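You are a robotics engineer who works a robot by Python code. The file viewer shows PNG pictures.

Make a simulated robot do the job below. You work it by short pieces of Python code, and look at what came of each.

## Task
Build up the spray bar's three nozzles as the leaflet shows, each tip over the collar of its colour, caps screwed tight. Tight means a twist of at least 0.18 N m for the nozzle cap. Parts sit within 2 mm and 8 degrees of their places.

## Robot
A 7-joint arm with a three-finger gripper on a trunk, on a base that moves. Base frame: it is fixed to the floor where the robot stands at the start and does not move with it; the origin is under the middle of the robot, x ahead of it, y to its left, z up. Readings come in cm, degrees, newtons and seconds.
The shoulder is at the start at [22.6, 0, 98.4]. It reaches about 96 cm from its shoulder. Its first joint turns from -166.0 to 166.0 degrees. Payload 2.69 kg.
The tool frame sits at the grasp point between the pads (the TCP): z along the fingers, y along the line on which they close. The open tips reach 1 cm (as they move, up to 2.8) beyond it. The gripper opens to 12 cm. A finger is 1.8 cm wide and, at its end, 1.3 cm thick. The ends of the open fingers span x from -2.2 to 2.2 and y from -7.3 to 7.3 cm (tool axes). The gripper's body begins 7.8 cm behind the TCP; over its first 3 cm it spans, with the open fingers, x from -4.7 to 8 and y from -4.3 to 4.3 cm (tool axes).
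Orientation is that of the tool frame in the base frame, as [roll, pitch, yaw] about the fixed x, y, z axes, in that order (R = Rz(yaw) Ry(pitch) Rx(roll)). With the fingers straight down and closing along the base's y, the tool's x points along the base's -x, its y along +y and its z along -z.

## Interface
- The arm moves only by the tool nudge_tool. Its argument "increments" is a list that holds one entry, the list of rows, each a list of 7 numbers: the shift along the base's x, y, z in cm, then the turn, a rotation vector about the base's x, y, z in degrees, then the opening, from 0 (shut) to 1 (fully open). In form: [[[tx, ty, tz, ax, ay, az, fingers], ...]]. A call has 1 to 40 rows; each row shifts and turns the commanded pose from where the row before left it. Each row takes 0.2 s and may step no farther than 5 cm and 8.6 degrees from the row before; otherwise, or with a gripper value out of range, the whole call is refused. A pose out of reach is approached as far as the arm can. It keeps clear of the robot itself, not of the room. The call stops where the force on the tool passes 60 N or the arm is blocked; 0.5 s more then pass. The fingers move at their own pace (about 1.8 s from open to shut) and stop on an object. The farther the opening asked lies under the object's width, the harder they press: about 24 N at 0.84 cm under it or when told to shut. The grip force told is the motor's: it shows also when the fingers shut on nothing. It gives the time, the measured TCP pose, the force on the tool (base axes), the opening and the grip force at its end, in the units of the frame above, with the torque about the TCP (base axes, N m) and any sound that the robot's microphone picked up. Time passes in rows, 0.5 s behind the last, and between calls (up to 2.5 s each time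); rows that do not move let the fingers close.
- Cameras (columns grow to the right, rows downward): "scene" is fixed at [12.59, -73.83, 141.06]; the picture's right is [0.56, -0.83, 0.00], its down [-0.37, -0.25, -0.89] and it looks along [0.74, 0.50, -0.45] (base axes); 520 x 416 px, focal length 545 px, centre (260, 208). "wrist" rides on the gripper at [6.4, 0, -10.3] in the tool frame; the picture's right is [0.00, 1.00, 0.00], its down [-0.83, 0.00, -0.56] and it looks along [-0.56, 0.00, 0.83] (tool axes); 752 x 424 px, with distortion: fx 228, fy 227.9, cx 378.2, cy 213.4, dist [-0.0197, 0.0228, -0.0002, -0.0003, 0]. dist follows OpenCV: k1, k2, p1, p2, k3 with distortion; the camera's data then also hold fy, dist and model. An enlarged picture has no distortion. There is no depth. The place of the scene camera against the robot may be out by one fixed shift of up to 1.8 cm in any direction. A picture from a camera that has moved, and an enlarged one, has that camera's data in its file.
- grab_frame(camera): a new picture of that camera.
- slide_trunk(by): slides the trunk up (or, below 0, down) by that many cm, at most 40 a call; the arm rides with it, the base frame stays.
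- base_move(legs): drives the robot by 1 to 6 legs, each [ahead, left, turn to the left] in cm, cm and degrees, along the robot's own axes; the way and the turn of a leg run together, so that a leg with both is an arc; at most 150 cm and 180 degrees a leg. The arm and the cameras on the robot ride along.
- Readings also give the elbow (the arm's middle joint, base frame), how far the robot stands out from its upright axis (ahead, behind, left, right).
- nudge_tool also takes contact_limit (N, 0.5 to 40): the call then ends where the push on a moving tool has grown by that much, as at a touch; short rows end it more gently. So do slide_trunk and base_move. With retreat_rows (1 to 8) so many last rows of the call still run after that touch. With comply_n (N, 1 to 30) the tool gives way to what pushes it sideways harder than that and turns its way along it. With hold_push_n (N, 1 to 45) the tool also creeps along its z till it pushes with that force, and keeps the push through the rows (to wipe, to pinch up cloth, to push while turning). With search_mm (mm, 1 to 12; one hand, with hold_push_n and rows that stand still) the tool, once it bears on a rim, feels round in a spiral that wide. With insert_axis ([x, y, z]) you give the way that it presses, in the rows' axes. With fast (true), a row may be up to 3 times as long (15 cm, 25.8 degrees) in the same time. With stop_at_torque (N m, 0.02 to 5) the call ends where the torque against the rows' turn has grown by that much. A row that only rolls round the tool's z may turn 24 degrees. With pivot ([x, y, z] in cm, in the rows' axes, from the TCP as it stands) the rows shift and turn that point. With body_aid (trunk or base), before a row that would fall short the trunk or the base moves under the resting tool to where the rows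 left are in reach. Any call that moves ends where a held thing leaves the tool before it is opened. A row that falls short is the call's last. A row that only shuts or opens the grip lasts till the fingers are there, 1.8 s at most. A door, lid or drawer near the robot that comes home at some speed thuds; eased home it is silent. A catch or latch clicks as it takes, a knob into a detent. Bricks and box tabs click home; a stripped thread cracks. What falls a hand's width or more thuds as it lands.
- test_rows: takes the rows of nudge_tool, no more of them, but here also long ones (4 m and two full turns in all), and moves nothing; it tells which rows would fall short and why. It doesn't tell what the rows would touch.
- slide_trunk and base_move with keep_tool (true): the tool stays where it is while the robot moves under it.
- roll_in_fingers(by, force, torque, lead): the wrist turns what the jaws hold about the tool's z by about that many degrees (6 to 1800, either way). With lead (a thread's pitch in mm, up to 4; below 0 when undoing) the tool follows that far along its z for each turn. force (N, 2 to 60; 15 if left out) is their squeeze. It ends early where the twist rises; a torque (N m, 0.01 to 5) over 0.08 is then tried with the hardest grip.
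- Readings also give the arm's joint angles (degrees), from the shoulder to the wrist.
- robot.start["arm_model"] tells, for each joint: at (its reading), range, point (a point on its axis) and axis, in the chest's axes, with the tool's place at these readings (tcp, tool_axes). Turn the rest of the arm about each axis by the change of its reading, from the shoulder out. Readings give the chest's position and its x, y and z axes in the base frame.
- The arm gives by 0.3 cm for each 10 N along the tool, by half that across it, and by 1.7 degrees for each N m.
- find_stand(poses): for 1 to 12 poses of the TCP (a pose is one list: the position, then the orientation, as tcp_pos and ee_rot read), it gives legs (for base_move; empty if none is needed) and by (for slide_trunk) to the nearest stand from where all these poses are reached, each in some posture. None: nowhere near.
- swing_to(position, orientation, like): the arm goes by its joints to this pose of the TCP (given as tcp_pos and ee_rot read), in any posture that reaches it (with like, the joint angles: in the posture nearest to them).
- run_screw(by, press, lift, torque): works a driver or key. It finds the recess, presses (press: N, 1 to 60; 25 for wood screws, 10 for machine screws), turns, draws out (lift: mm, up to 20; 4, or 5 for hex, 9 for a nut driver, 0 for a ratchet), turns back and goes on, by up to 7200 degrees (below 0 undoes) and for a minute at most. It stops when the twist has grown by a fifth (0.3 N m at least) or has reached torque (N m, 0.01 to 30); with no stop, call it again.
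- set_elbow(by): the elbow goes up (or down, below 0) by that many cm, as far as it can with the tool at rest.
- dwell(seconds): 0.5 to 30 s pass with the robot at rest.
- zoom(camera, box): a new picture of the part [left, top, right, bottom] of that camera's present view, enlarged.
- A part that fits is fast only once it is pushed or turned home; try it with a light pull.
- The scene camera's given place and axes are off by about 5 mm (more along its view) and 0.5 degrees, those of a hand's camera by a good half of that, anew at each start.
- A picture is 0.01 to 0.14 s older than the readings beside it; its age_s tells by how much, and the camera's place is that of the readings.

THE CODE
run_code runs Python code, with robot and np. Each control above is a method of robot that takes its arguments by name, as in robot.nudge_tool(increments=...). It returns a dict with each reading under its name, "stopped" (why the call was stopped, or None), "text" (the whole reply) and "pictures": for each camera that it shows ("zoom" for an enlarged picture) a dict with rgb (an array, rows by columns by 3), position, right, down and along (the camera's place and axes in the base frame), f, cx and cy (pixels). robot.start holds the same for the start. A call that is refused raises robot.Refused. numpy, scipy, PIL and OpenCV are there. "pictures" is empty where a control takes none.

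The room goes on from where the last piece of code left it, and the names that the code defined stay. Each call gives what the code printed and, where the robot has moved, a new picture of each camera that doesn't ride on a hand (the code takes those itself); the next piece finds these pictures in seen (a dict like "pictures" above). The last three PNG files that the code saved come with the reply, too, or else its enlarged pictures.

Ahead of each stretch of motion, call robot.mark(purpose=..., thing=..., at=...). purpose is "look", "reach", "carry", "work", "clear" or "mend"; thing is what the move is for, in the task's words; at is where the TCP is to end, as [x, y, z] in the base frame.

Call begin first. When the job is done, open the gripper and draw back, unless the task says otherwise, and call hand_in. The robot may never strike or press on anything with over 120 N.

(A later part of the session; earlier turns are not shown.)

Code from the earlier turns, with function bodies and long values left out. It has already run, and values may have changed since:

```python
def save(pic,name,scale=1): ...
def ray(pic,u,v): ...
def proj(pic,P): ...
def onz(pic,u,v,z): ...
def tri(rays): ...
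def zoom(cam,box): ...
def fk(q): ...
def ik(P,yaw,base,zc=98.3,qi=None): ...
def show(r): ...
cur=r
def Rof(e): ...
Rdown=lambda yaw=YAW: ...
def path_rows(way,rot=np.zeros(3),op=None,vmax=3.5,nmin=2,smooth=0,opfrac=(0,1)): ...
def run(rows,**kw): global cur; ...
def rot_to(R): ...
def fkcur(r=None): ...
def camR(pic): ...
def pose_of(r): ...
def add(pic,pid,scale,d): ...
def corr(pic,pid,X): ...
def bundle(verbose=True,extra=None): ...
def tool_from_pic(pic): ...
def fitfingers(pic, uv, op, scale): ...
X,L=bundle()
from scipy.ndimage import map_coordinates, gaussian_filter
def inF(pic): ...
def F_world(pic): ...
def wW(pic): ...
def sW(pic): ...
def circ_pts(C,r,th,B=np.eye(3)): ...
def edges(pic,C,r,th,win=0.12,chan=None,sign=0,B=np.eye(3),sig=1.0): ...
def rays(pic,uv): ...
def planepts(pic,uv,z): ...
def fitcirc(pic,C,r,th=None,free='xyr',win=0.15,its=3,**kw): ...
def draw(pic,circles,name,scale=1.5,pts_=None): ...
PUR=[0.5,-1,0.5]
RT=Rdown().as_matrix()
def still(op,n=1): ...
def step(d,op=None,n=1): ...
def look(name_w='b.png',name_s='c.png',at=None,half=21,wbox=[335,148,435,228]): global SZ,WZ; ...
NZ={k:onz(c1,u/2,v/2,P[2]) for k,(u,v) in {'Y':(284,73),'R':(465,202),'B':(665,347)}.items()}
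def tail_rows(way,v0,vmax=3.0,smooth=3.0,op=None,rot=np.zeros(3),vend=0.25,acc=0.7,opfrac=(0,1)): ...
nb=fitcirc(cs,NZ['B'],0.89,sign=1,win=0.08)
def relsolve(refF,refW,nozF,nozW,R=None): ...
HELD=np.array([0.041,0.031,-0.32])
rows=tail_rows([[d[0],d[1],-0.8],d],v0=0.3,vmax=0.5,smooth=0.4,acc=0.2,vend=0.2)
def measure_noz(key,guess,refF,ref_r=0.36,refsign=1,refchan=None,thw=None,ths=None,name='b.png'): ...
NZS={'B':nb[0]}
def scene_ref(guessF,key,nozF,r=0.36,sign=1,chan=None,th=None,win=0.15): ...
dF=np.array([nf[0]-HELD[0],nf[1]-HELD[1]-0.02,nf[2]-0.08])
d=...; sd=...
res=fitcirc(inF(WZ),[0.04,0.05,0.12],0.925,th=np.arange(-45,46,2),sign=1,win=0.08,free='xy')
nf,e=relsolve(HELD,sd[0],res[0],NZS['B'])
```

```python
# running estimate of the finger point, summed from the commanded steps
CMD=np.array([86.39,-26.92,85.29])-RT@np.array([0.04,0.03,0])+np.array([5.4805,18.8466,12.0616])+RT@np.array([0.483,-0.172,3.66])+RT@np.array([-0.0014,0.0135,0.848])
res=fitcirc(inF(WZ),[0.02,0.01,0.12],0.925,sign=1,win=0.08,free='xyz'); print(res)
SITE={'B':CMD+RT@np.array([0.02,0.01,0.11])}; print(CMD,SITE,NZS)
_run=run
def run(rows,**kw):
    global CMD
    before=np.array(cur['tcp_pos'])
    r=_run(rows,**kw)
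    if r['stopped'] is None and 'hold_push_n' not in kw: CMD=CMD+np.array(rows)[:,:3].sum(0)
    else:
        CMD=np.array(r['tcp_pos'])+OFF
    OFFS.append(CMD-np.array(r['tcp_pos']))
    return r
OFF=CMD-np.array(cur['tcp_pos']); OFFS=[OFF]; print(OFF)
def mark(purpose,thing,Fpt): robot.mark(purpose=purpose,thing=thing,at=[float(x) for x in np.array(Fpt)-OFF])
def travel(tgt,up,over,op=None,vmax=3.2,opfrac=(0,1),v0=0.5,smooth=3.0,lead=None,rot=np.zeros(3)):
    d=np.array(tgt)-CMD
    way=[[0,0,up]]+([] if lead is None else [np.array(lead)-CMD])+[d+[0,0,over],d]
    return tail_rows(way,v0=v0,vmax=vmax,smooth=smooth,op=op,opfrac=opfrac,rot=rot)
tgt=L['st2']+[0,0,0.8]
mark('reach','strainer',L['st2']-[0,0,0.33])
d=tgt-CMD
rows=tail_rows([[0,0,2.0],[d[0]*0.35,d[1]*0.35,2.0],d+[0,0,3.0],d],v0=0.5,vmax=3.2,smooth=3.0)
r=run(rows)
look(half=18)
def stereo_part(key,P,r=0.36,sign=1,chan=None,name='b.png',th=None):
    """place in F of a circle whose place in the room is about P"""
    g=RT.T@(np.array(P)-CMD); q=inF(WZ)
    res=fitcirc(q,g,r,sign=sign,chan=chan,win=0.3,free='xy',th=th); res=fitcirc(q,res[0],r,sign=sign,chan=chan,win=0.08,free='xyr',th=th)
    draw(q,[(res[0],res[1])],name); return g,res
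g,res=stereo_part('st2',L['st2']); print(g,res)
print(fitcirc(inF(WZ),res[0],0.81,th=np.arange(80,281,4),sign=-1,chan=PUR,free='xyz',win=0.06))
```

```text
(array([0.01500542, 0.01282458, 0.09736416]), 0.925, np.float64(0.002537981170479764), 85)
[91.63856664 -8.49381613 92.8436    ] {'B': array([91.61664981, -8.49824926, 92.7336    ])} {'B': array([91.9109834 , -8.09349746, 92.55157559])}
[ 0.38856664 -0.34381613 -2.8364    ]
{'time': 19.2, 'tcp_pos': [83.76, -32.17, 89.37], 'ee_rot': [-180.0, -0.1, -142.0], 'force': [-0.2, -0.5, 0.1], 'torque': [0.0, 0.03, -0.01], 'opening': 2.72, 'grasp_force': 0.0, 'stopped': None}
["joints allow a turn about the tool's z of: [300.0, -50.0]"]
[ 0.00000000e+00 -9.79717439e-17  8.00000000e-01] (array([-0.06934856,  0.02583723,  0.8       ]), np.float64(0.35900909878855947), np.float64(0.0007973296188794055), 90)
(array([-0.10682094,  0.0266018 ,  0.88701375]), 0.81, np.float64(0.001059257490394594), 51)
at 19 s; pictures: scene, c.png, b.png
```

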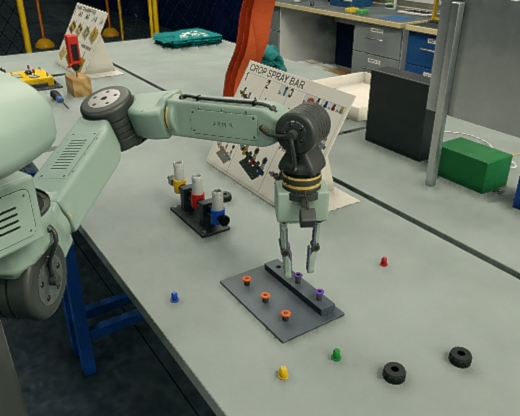

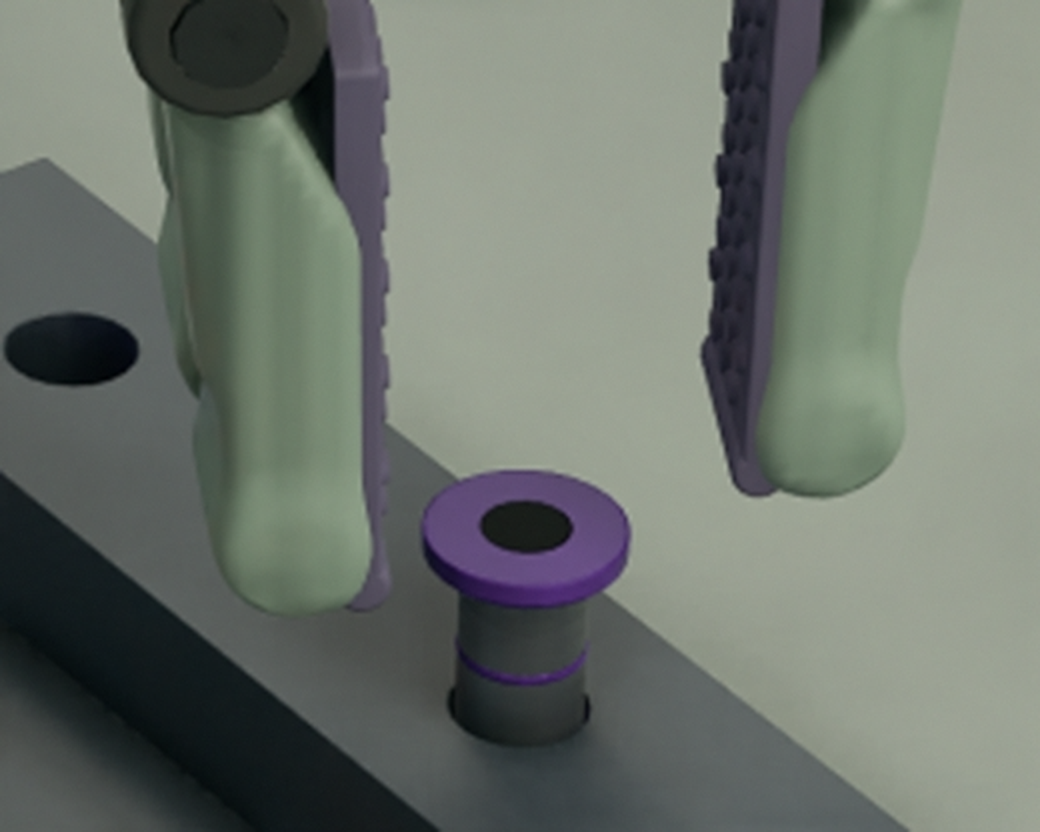

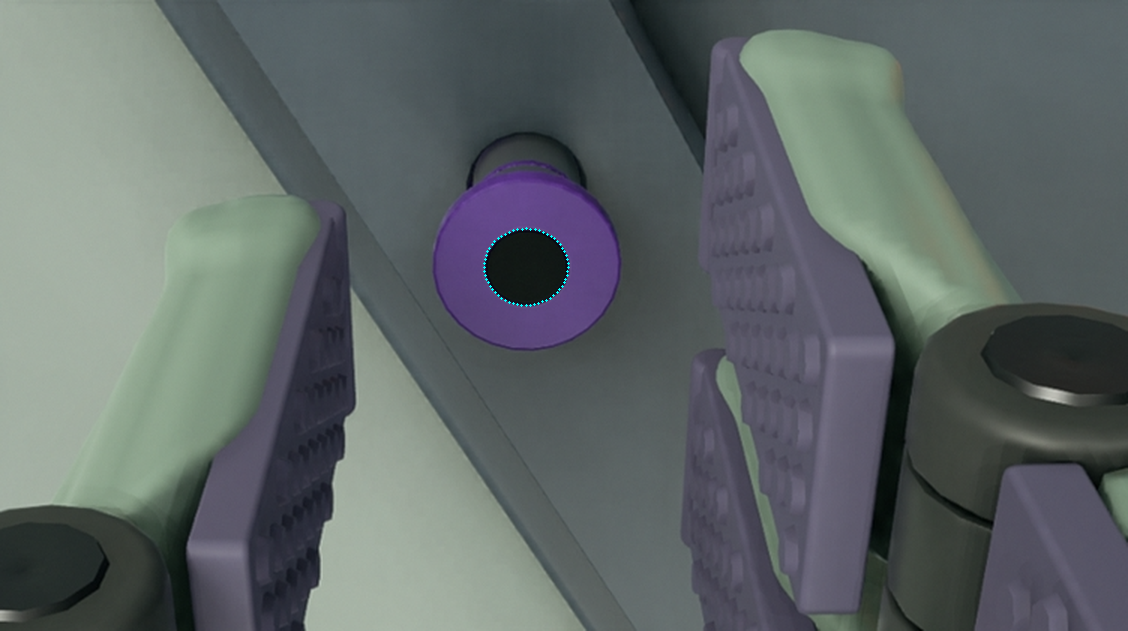

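```python
def spt(u,v,scale=2,near=None,pic=None):
    o,d=ray(sW(SZ if pic is None else pic),(u+.5)/scale-.5,(v+.5)/scale-.5); near=CMD if near is None else near
    return o+d*((near-o)@d)
def finger_ends(guessF,half,name=None):
    """near ends of the pads' lips in the scene picture; returns their middle on its ray"""
    cs=sW(SZ); out=[]; cir=[]
    for PF,th in (([0.80,-half,-0.15],np.arange(55,150,4)),([2.11,half,-0.15],np.arange(10,115,4))):
        C=guessF+RT@np.array(PF); a=C-cs['position']; a/=np.linalg.norm(a)
        e1=np.cross(a,[0,0,1.]); e1/=np.linalg.norm(e1); e2=np.cross(a,e1)
        g=gaussian_filter(np.asarray(SZ['rgb'],float)@np.array([0,1.,0]),1.0)
        t=np.radians(th); nrm=np.outer(np.cos(t),e1)+np.outer(np.sin(t),e2)
        best=None
        for rad,stp,c0 in ((0.3,0.02,None),(0.03,0.004,1)):
            cx,cy=(0,0) if c0 is None else best[1:]
            best=None
            for dx in np.arange(-rad,rad+1e-9,stp)+cx:
                for dy in np.arange(-rad,rad+1e-9,stp)+cy:
                    Cc=C+dx*e1+dy*e2
                    a1=proj(cs,Cc+0.165*nrm); a0=proj(cs,Cc+0.135*nrm)
                    i1=map_coordinates(g,a1.T[::-1],order=1); i0=map_coordinates(g,a0.T[::-1],order=1)
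                    sc_=np.sqrt(np.abs(i1-i0)).mean()
                    if best is None or sc_>best[0]: best=(sc_,dx,dy)
        Cc=C+best[1]*e1+best[2]*e2; out.append(Cc); cir.append((proj(cs,Cc)+.5)*2-.5)
    print('finger ends px',np.round(cir,1).tolist())
    return (out[0]+out[1])/2
FREF=np.array([(0.80+2.11)/2,0,-0.15])
fe=finger_ends(CMD,1.60)
ps=fitcirc(sW(SZ),L['st2'],0.36,sign=1)
pf,e=relsolve(FREF,fe,res[0],ps[0]); print(pf,e)
pf2,e=relsolve(FREF,(spt(756,471)+spt(365,586))/2,res[0],ps[0]); print(pf2,e)
```

```text
finger ends px [[753.6, 477.4], [341.5, 581.3]]
[-0.08891518  0.01195536  0.84898303] 0.048466096994914665
[-0.10902186  0.02841378  0.88123837] 0.006523948738696106
at 19 s; pictures: none, as the robot has not moved
```

```python
def descend(dF,n=None):
    d=RT@np.array(dF); lat=np.array([d[0],d[1],0]); v=np.array([0,0,d[2]])
    return step(lat*0.7+v*0.3)+step(lat*0.3+v*0.35)+step(v*0.23)+step(v*0.12)
pf=np.array([-0.108,0.027,0.885])
r=run(descend(pf-[0.03,0.035,-0.33])+still(2.7,1)+still(1.1,1))
look(half=18)
def held_strainer():
    a=fitcirc(inF(WZ),[0.03,0.03,-0.32],0.36,sign=1)
    b=fitcirc(inF(WZ),a[0],0.81,th=np.arange(120,241,3),sign=-1,chan=PUR,free='xy',win=0.06)
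    print(a,b); return a[0]
HELD=held_strainer()
print(ps[0],fitcirc(sW(SZ),L['st2'],0.36,sign=1))
```

```text
{'time': 21.2, 'tcp_pos': [83.9, -32.11, 88.16], 'ee_rot': [-180.0, 0.0, -142.0], 'force': [-0.1, -0.6, 0.2], 'torque': [0.01, -0.03, 0.0], 'opening': 1.55, 'grasp_force': 9.4, 'stopped': None}
['mean force: [0.06, -0.01, -0.08]', "joints allow a turn about the tool's z of: [290.0, -50.0]"]
(array([ 0.09148715,  0.01819479, -0.32      ]), np.float64(0.3616915589812614), np.float64(0.0007647600834806978), 90) (array([ 0.09763592,  0.01745075, -0.32      ]), 0.81, np.float64(0.0010668331286771693), 41)
[ 84.02021047 -32.47417151  85.64403439] (array([ 84.03586736, -32.47435811,  85.64403439]), np.float64(0.3604225245808775), np.float64(0.0022771158893536425), 90)
at 21 s; pictures: scene, b.png, c.png
```

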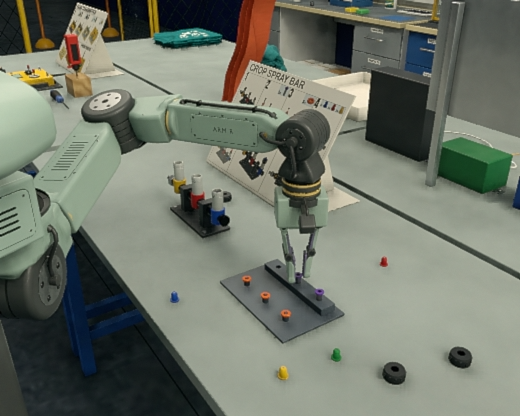

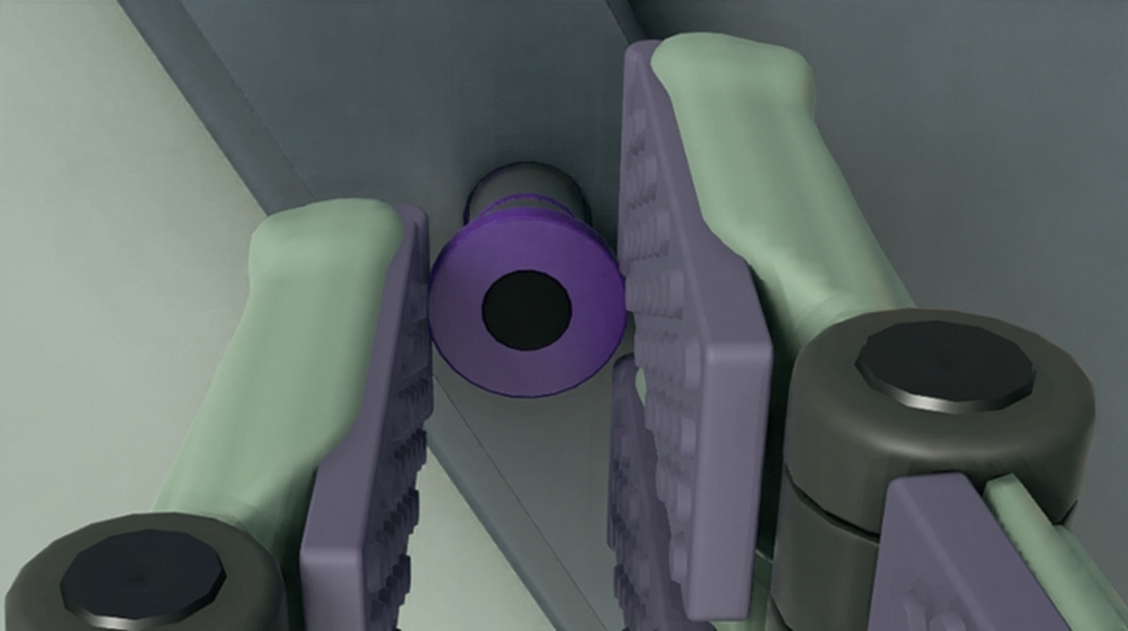

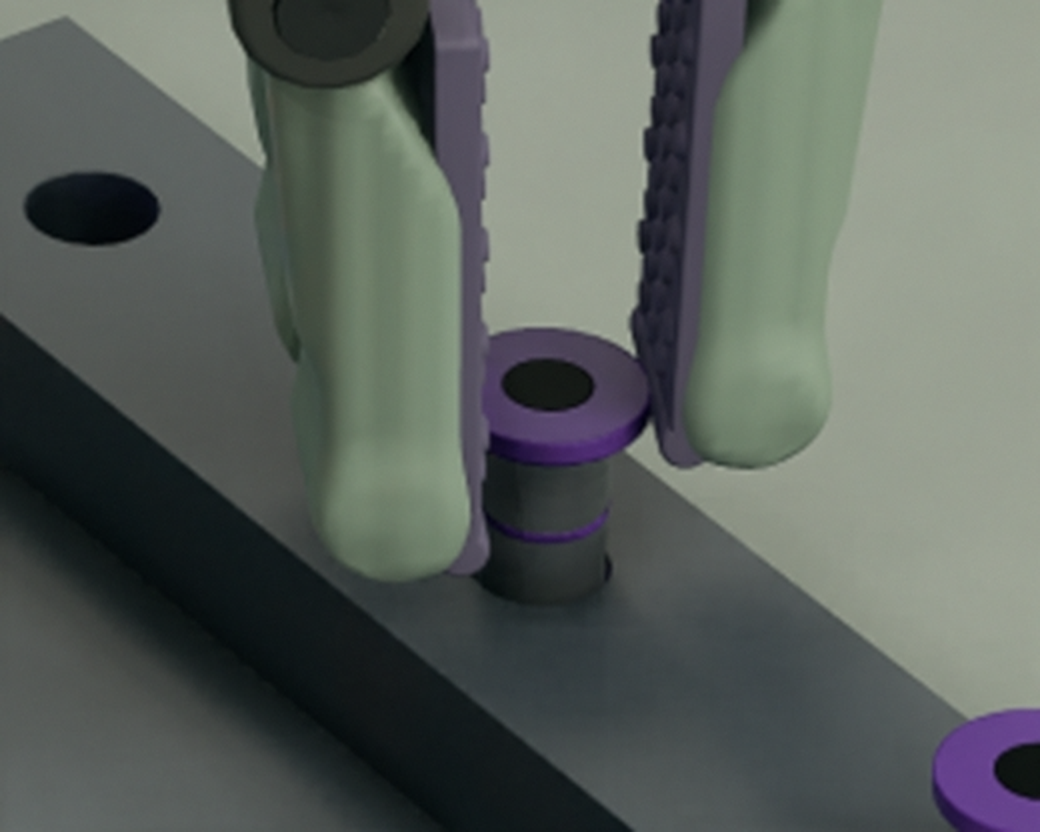

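```python
for k in 'RY': SITE[k]=SITE['B']+NZ[k]-NZ['B']
def carry_strainer(key):
    tgt=SITE[key]+[0,0,4.0]-RT@np.array([HELD[0],HELD[1],0])
    mark('carry','strainer',SITE[key]+[0,0,0.1])
    d=tgt-CMD-[0,0,1.8]
    rows=step([0,0,0.3])+step([0,0,0.6])+step([0,0,0.9])
    rows+=tail_rows([[0,0,4.0],[d[0]*0.45,d[1]*0.45,d[2]+1.0],[d[0]*0.97,d[1]*0.97,d[2]+1.5],d],v0=1.3,vmax=3.2)
    c=CMD+np.cumsum(np.array(rows)[:,:3],0)
    for k in SITE:
        m=np.linalg.norm(c[:,:2]-SITE[k][:2],axis=1)<4
        if m.any(): print(k,'least height',(c[m,2]-SITE[k][2]).min().round(2))
    return run(rows)
r=carry_strainer('R')
WB=[325,120,445,228]
look(at=NZ['R']+[0,0,2.0],half=22,wbox=WB)
def noz_above(key,name='b.png',th=np.arange(-125,126,3)):
    q=inF(WZ); g=RT.T@(SITE[key]-CMD)
    res=fitcirc(q,g,0.925,th=th,sign=1,win=0.2,free='xy'); res=fitcirc(q,res[0],0.925,th=th,sign=1,win=0.06,free='xyz')
    draw(q,[(res[0],res[1])],name); print('guess',g.round(3),'fit',res); return res
res=noz_above('R')
```

```text
B least height 5.18
R least height 4.0
{'time': 25.5, 'tcp_pos': [94.64, 0.21, 99.59], 'ee_rot': [-180.0, -0.1, -142.0], 'force': [-0.6, 0.4, 0.0], 'torque': [-0.03, 0.03, 0.0], 'opening': 1.55, 'grasp_force': 8.9, 'stopped': None}
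["joints allow a turn about the tool's z of: [240.0, -100.0]"]
guess [0.091 0.018 4.   ] fit (array([ 0.05072794, -0.03792576,  4.24490262]), 0.925, np.float64(0.005803724627034712), 81)
at 26 s; pictures: scene, c.png, b.png
```

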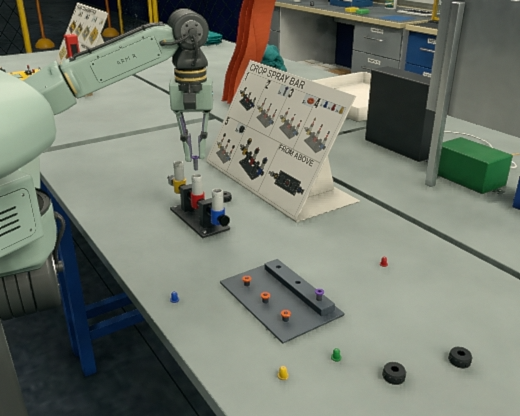

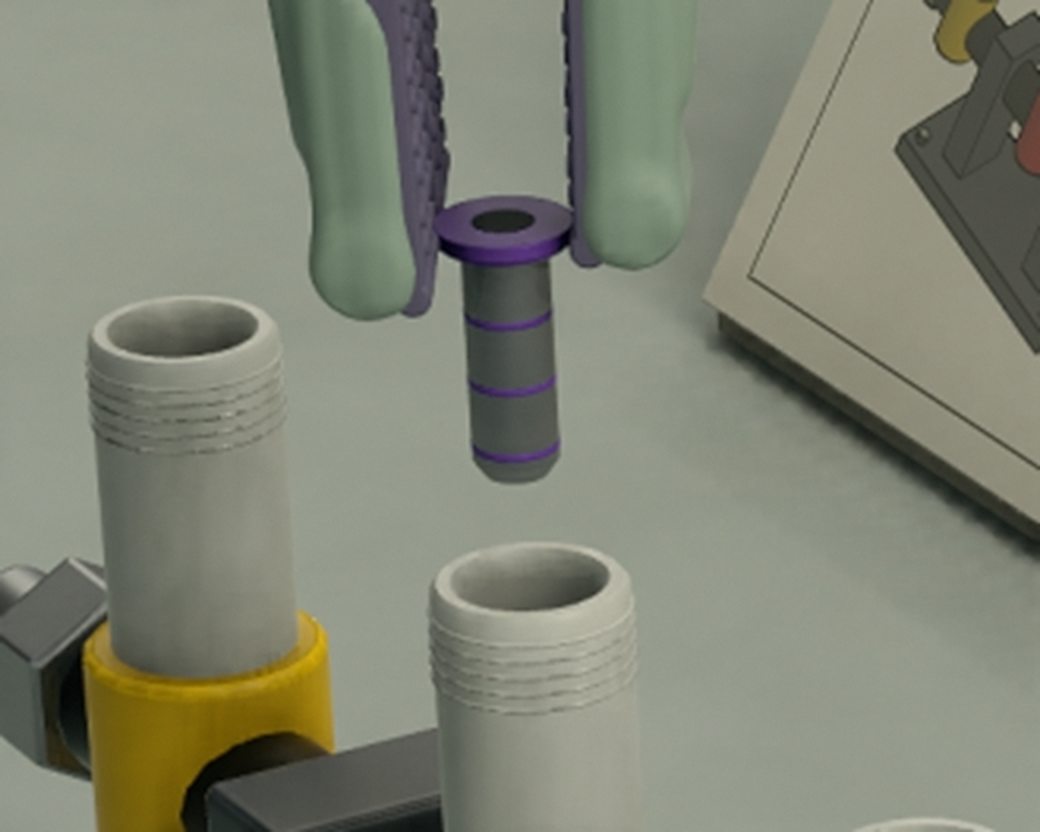

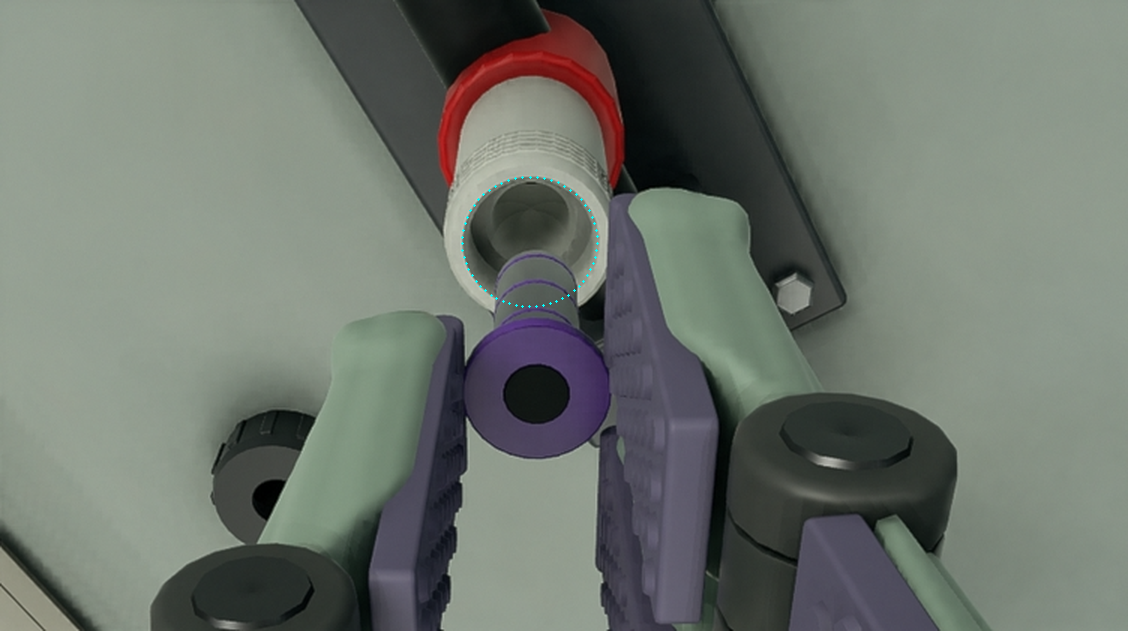

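```python
look(None,None,at=NZ['R']+[0,0,2.0],half=22,wbox=WB)
res=noz_above('R','x.jpg'); HELD=held_strainer()
nb=fitcirc(sW(SZ),NZ['R'],0.91,sign=1,win=0.08); NZS['R']=nb[0]; print(nb)
sd=scene_ref(HELD,'R',res[0]); print(sd)
nf,e=relsolve(HELD,sd[0],res[0],NZS['R']); print(nf,e)
```

```text
guess [0.091 0.018 4.   ] fit (array([ 0.05157839, -0.03771803,  4.24162144]), 0.925, np.float64(0.005840005405689241), 80)
(array([ 0.08828727,  0.01760432, -0.32      ]), np.float64(0.3609090161858727), np.float64(0.0006733355952896203), 90) (array([ 0.10232728,  0.01970321, -0.32      ]), 0.81, np.float64(0.0016998942345712864), 41)
(array([95.30441501,  0.34342671, 92.55157559]), np.float64(0.9149792203422458), np.float64(0.006303843006190302), 84)
(array([95.30254666,  0.38427778, 97.11319703]), np.float64(0.4322544363529681), np.float64(0.015925355979693523), 51)
[ 0.04222289 -0.03235383  4.26748928] 0.01948516846942283
at 26 s; pictures: 078_zoom.png, 079_zoom.png
```

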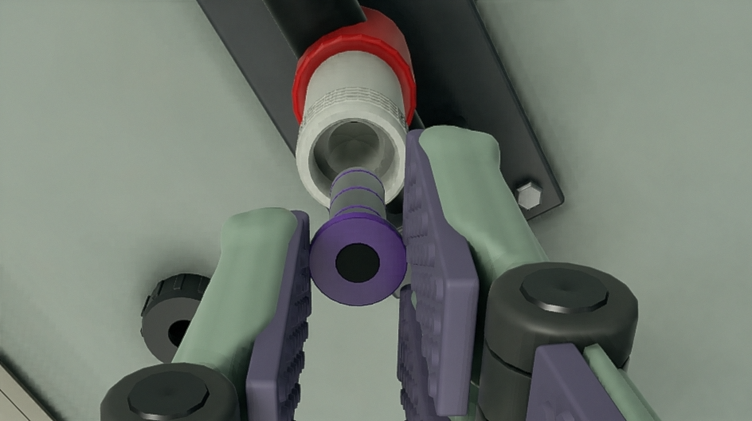

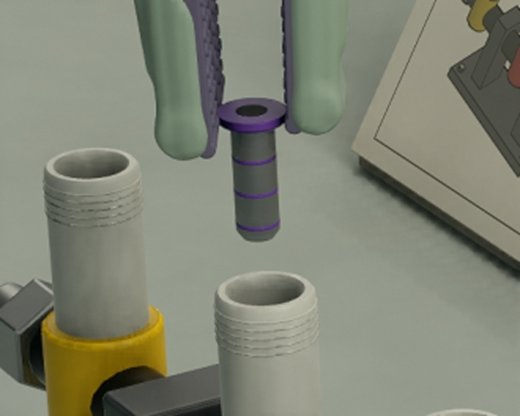

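```python
def scene_disc(guess,r=0.36):
    """dark disc nearest to the guess"""
    cs=sW(SZ); g=gaussian_filter(np.asarray(SZ['rgb'],float).max(2),1.0); u0,v0=proj(cs,guess)
    th=np.radians(np.arange(0,360,15)); inn=proj(cs,circ_pts(guess,r*0.75,th))-[u0,v0]; out=proj(cs,circ_pts(guess,r*1.35,th))-[u0,v0]
    best=max(((map_coordinates(g,(out+[u0+du,v0+dv]).T[::-1],order=1).mean()-map_coordinates(g,(inn+[u0+du,v0+dv]).T[::-1],order=1).mean(),du,dv) for du in range(-18,19) for dv in range(-18,19)))
    P=onz(cs,u0+best[1],v0+best[2],guess[2]); return fitcirc(cs,P,r,sign=1,win=0.1,free='xy')
def noz_rel(key,res,refF=None,r=0.36):
    refF=HELD if refF is None else refF
    sd=scene_disc(NZS[key]+RT@(refF-res[0]),r); print('scene px',((proj(sW(SZ),sd[0])+.5)*2-.5).round(1),sd[2])
    nf,e=relsolve(refF,sd[0],res[0],NZS[key]); print('nozzle in F',nf.round(3),round(e,3)); return nf
nf=noz_rel('R',res)
SITE['R']=CMD+RT@nf; print(SITE)
dF=np.array([nf[0]-HELD[0]-0.005,nf[1]-HELD[1],nf[2]-0.9]); d=RT@dF; print(dF)
if abs(nf[2]-4.15)<0.2 and np.abs(dF[:2]).max()<0.2:
    r=run(tail_rows([[d[0],d[1],-0.5],d],v0=0.3,vmax=0.5,smooth=0.4,acc=0.2,vend=0.2),contact_limit=4)
    look(at=NZ['R']+[0,0,0.6],half=18)
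    res=fitcirc(inF(WZ),[HELD[0],HELD[1],0.9],0.925,th=np.arange(-50,51,2),sign=1,win=0.12,free='xy'); print(res)
    draw(inF(WZ),[(res[0],res[1])],'b.png'); HELD=held_strainer()
    nf=noz_rel('R',res)
```

```text
scene px [502.6 220.8] 0.004066693312887837
nozzle in F [ 0.109 -0.044  4.09 ] 0.02
{'B': array([91.61664981, -8.49824926, 92.7336    ]), 'R': array([95.03976225, -0.1156182 , 92.64383508]), 'Y': array([98.4135368 ,  8.36693976, 92.7336    ])}
[ 0.01543938 -0.06122489  3.18976492]
{'time': 27.6, 'tcp_pos': [94.84, 0.15, 96.34], 'ee_rot': [-180.0, 0.0, -142.0], 'force': [0.6, -0.3, 0.2], 'torque': [0.03, 0.0, 0.02], 'opening': 1.55, 'grasp_force': 9.1, 'stopped': None}
["joints allow a turn about the tool's z of: [250.0, -100.0]"]
(array([ 0.11459225, -0.03000605,  0.9       ]), 0.925, np.float64(0.00161043649002246), 51)
(array([ 0.08902875,  0.01866624, -0.32      ]), np.float64(0.3620123638836893), np.float64(0.0008156334445874325), 90) (array([ 0.09634422,  0.02080382, -0.32      ]), 0.81, np.float64(0.0016436912900672507), 41)
scene px [512.1 357.9] 0.005074194769212448
nozzle in F [ 0.125 -0.032  0.877] 0.006
at 28 s; pictures: scene, c.png, b.png
```

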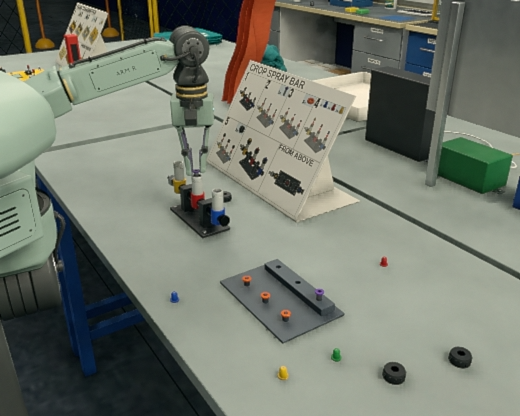

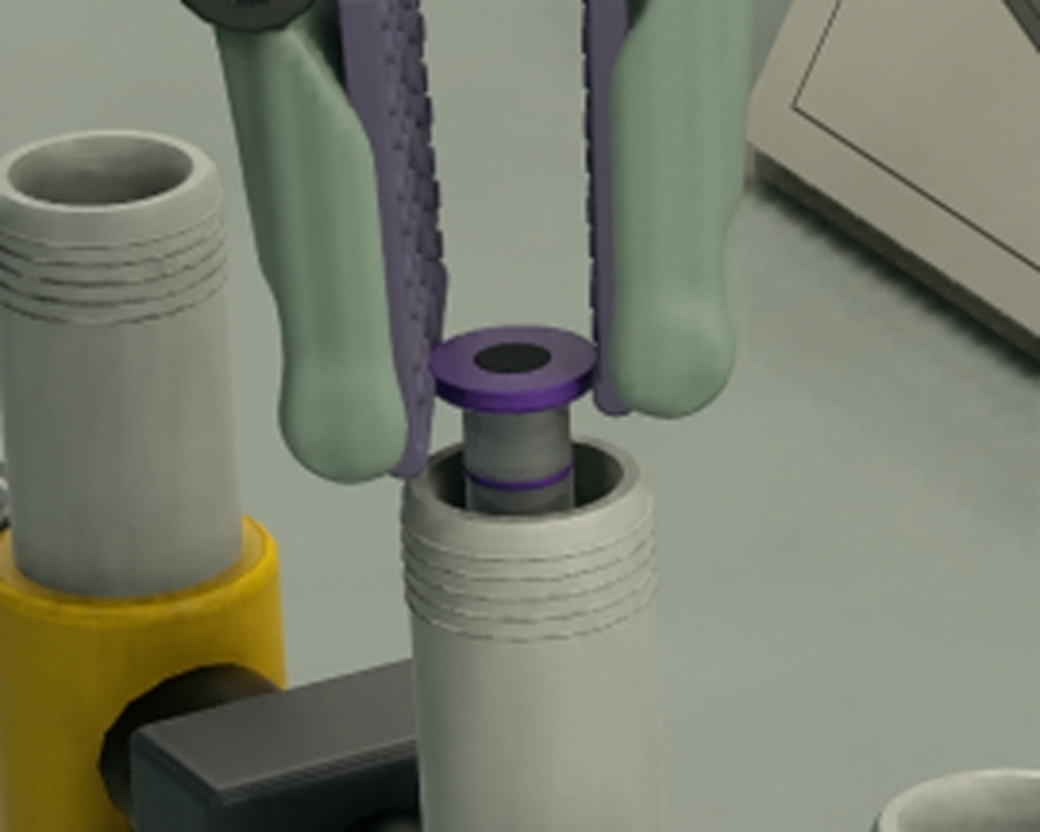

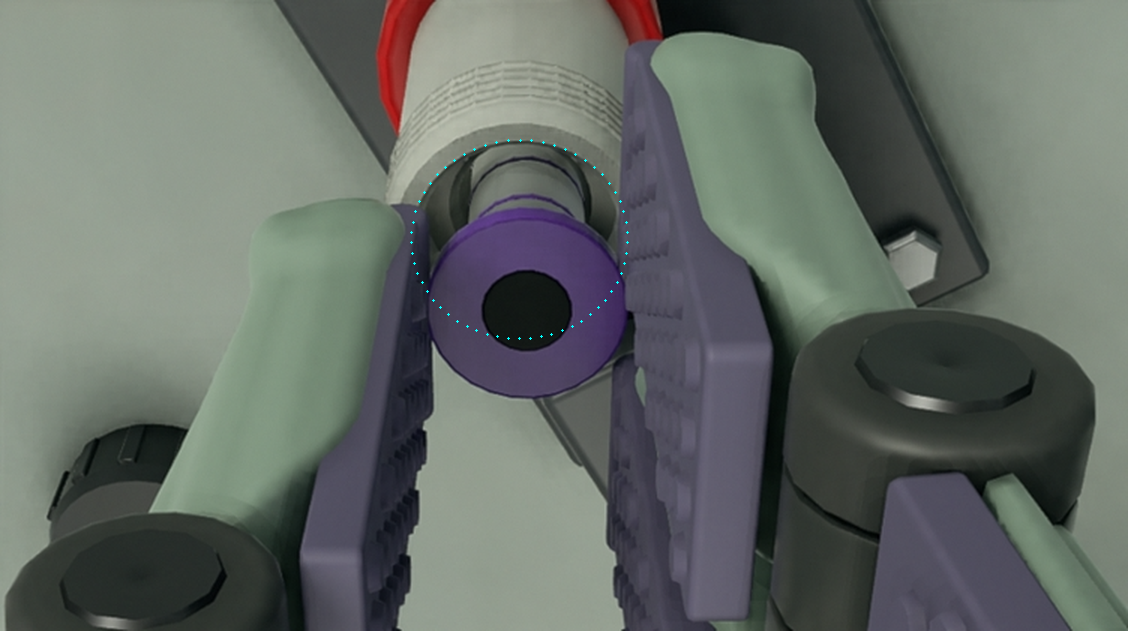

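```python
def finish_strainer(key,nf):
    global HELD
    dF=np.array([nf[0]-HELD[0],nf[1]-HELD[1],nf[2]-0.04]); d=RT@dF; print(dF)
    run(step(d*0.45)+step(d*0.35)+step(d*0.2),contact_limit=3)
    look(None,None,at=NZ[key]+[0,0,0.6],half=18)
    HELD=held_strainer()
    res=fitcirc(inF(WZ),[HELD[0],HELD[1],0.08],0.925,th=np.arange(-45,46,2),sign=1,win=0.08,free='xy')
    nf=noz_rel(key,res); err=nf-HELD; print('err',err.round(3))
    if np.linalg.norm(err[:2])<0.085 and nf[2]<0.25:
        robot.mark(purpose='clear',thing='strainer',at=list(cur['tcp_pos']))
        run(still(2.7,1)); SITE[key]=CMD+RT@nf
    look(at=NZ[key]+[0,0,0.6],half=18)
    print('mouth',fitcirc(inF(WZ),nf,0.925,sign=1,win=0.08,free='xy'),'disc',fitcirc(inF(WZ),nf+[0,0,0.52],0.36,sign=1))
finish_strainer('R',nf)
```

```text
[ 0.03613941 -0.05046633  0.83690871]
{'time': 29.1, 'tcp_pos': [94.64, 0.1, 95.54], 'ee_rot': [-180.0, 0.0, -142.0], 'force': [0.9, 0.4, 1.1], 'torque': [0.01, 0.0, -0.01], 'opening': 1.55, 'grasp_force': 8.9, 'stopped': "stopped in row 3: the force on the tool changed by as much as was asked; the commanded pose now lies on the row's line, as far along as the tool got"}
["joints allow a turn about the tool's z of: [250.0, -100.0]", "stopped in row 3: the force on the tool changed by as much as was asked; the commanded pose now lies on the row's line, as far along as the tool got"]
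(array([ 0.08855641,  0.01855956, -0.32      ]), np.float64(0.36221904699104623), np.float64(0.0007817803181780492), 90) (array([ 0.09175563,  0.01560099, -0.32      ]), 0.81, np.float64(0.0014152817790948902), 41)
scene px [518.5 447.7] 0.005065652132358989
nozzle in F [ 0.049 -0.053 -0.009] 0.03
err [-0.039 -0.071  0.311]
{'time': 29.9, 'tcp_pos': [94.64, 0.09, 95.53], 'ee_rot': [-180.0, 0.0, -142.0], 'force': [0.1, -0.6, -0.1], 'torque': [0.0, 0.01, 0.01], 'opening': 2.69, 'grasp_force': 0.0, 'stopped': None}
['mean force: [0.13, -0.11, 0.55]', "joints allow a turn about the tool's z of: [250.0, -100.0]"]
mouth (array([ 0.04579952, -0.02174889, -0.00922912]), 0.925, np.float64(0.002612873067433741), 87) disc (array([ 0.06353755, -0.01062335,  0.51077088]), np.float64(0.36130617920333885), np.float64(0.0008484123554519385), 90)
at 30 s; pictures: scene, b.png, c.png
```

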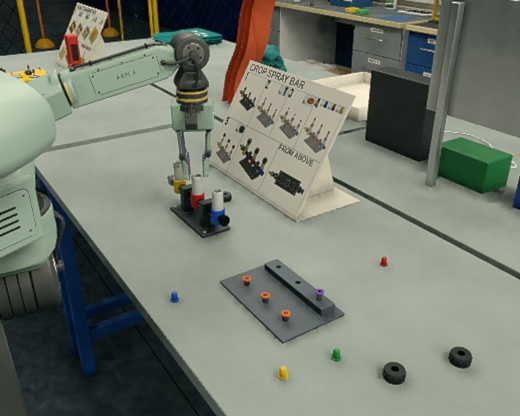

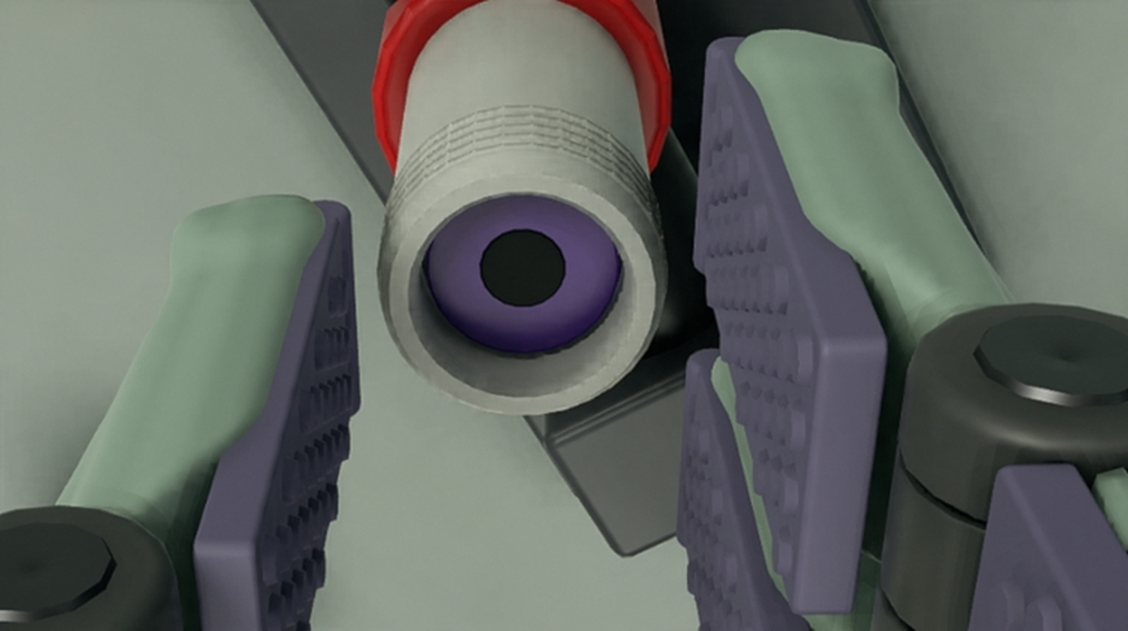

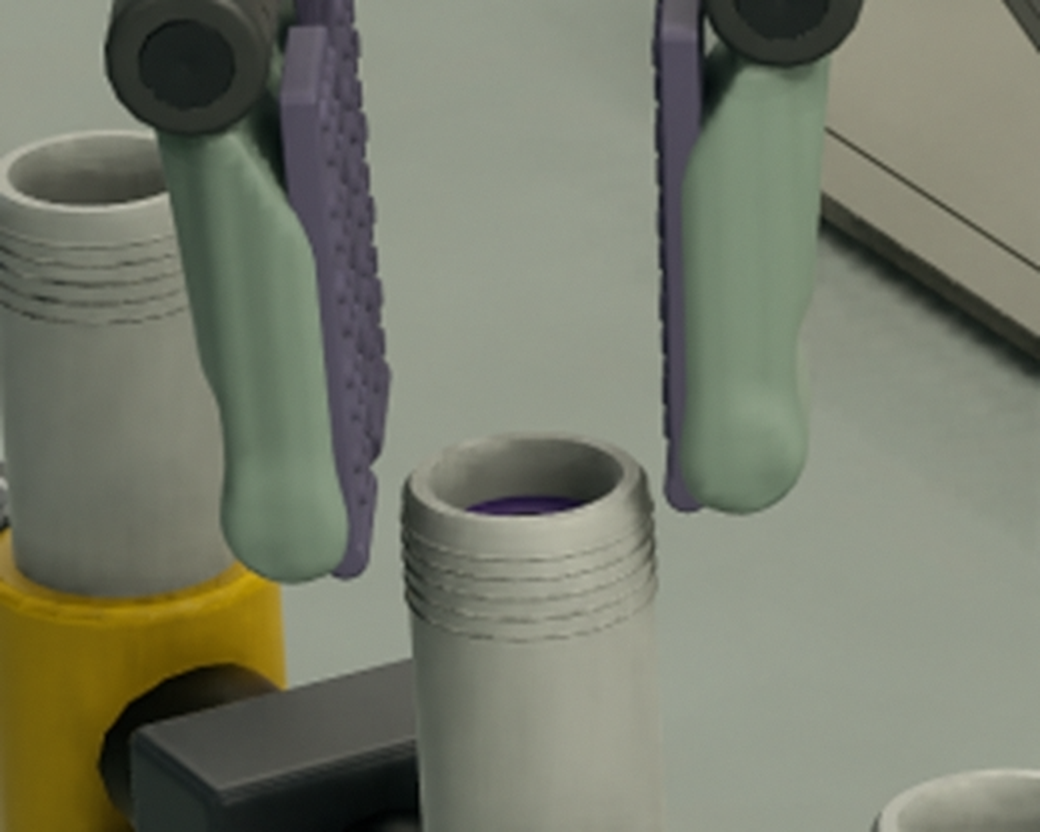

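```python
print(CMD)
CMD=np.array([95.03976225,-0.1156182,92.64383508])-RT@np.array([0.109,-0.044,4.09])+RT@np.array([0.0154,-0.0612,3.19])+RT@np.array([0.036,-0.0505,0.82])
SITE['R']=CMD+RT@np.array([0.046,-0.022,-0.01]); print(CMD,SITE, np.round(OFFS,2))
OFF=np.mean(OFFS[:-2],0); print(OFF)
SITE['Y']=SITE['R']+NZ['Y']-NZ['R']
def leave_to(tgt,op=None,up=2.2,frac=0.5,over=3.0,opfrac=(0,1)):
    d=np.array(tgt)-CMD
    rows=tail_rows([[0,0,up],[d[0]*frac,d[1]*frac,up],d+[0,0,over],d],v0=0.5,vmax=3.4,smooth=3.0,op=op,opfrac=opfrac)
    c=CMD+np.cumsum(np.array(rows)[:,:3],0)
    for k in SITE:
        m=np.linalg.norm(c[:,:2]-SITE[k][:2],axis=1)<5
        if m.any(): print(k,'least height',(c[m,2]-SITE[k][2]).min().round(2))
    return rows
mark('reach','strainer',L['st3']-[0,0,0.33])
r=run(leave_to(L['st3']+[0.03,0,0.8]))
look(half=18)
g,res=stereo_part('st3',L['st3']); print(g,res)
fl=fitcirc(inF(WZ),res[0],0.81,th=np.arange(80,281,4),sign=-1,chan=PUR,free='xyz',win=0.06); print(fl)
```

```text
[95.02856664 -0.24381613 92.7036    ]
[95.12683195 -0.13350443 92.72383508] {'B': array([91.61664981, -8.49824926, 92.7336    ]), 'R': array([95.10412801, -0.17916109, 92.73383508]), 'Y': array([98.4135368 ,  8.36693976, 92.7336    ])} [[ 0.39 -0.34 -2.84]
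 [ 0.28 -0.3  -2.93]
 [ 0.25 -0.28 -2.93]
 [ 0.46 -0.22 -2.86]
 [ 0.28 -0.22 -2.8 ]
 [ 0.39 -0.34 -2.84]
 [ 0.39 -0.33 -2.83]]
[ 0.33136389 -0.27357604 -2.86917923]
B least height 2.19
R least height 0.46
{'time': 34.0, 'tcp_pos': [81.43, -37.77, 89.27], 'ee_rot': [-179.9, 0.0, -141.9], 'force': [-0.2, 0.8, -0.7], 'torque': [0.0, -0.02, -0.03], 'opening': 2.69, 'grasp_force': 0.1, 'stopped': None}
["joints allow a turn about the tool's z of: [300.0, -50.0]"]
[0.02364032 0.01846984 0.8       ] (array([-0.00745483,  0.0088585 ,  0.8       ]), np.float64(0.35807690059798886), np.float64(0.0008402307692255417), 90)
(array([-0.06011971,  0.00941415,  0.91859792]), 0.81, np.float64(0.0008039792006419022), 51)
at 34 s; pictures: scene, c.png, b.png
```

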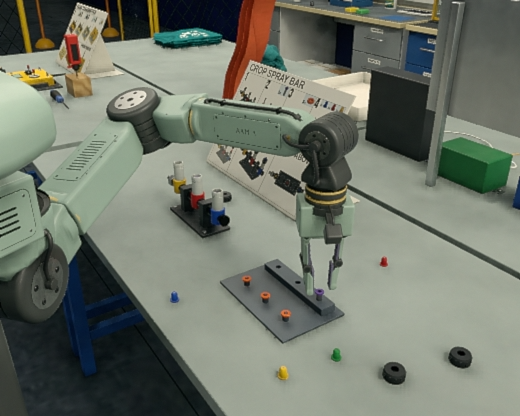

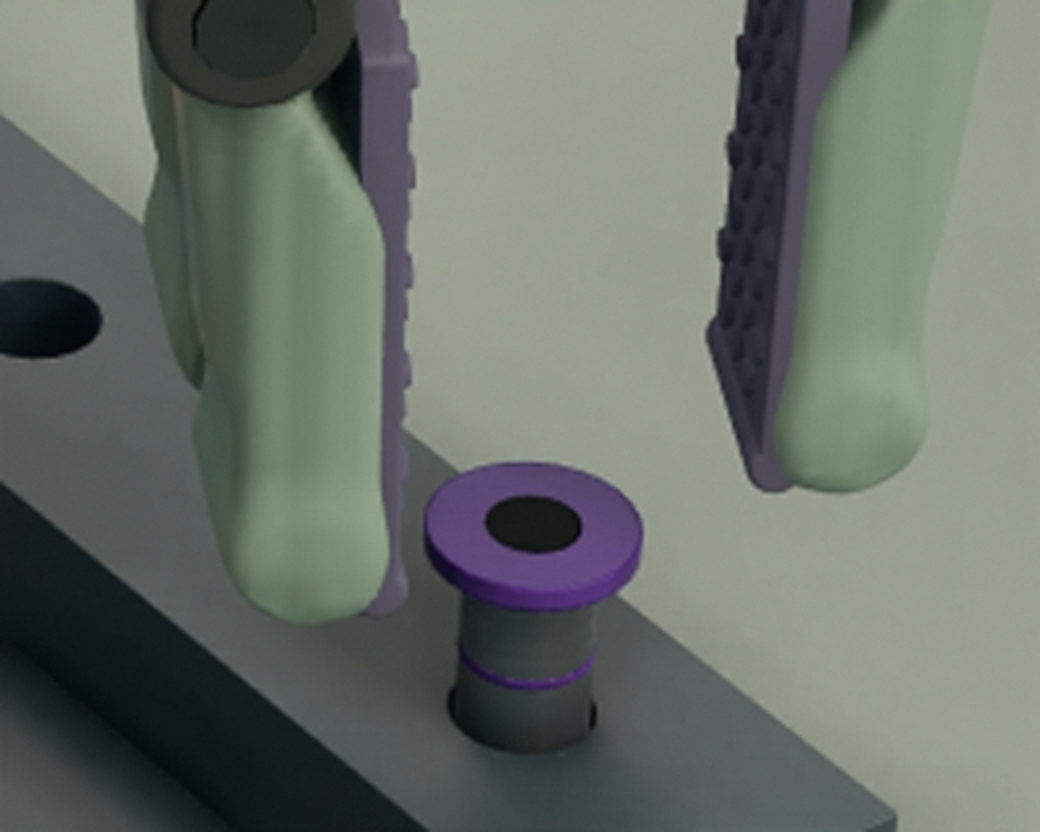

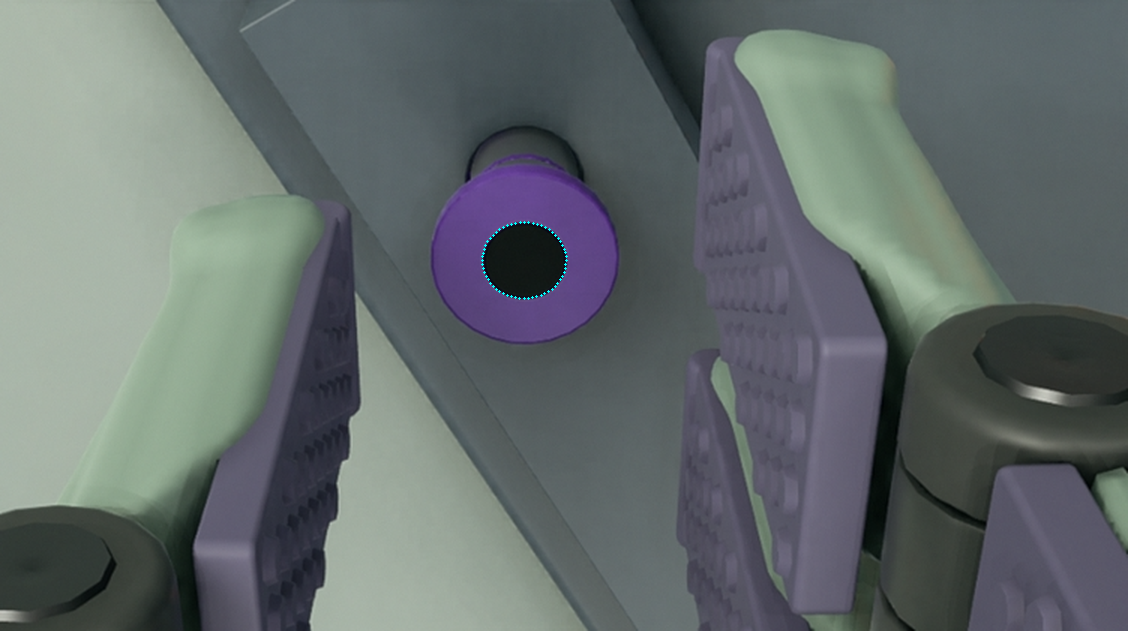

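```python
ps=scene_disc(L['st3'])
pf,e=relsolve(FREF,(spt(773,466)+spt(381,589))/2,res[0],ps[0]); print(pf,e)
pf=(pf+fl[0])/2
r=run(descend(pf-[0.0,0.035,-0.32])+still(2.7,1)+still(1.1,1))
look(half=18)
HELD=held_strainer()
print(ps[0],scene_disc(L['st3']))
```

```text
[-0.05829305  0.01197605  0.90459258] 0.008146885350942767
{'time': 35.7, 'tcp_pos': [81.41, -37.78, 88.09], 'ee_rot': [-179.9, 0.0, -141.9], 'force': [-0.1, -0.2, 0.0], 'torque': [0.03, 0.02, 0.01], 'opening': 1.54, 'grasp_force': 9.0, 'stopped': None}
['mean force: [-0.18, -0.16, -0.2]', "joints allow a turn about the tool's z of: [300.0, -50.0]"]
(array([-0.07815799,  0.0313195 , -0.32      ]), np.float64(0.3627543452740998), np.float64(0.0009920248738747028), 90) (array([-0.07397567,  0.02412326, -0.32      ]), 0.81, np.float64(0.0016683206874081868), 41)
[ 81.73789582 -38.07793891  85.67072276] (array([ 81.74655462, -38.02956353,  85.67072276]), 0.36, np.float64(0.004506716210357947), 90)
at 36 s; pictures: scene, b.png, c.png
```

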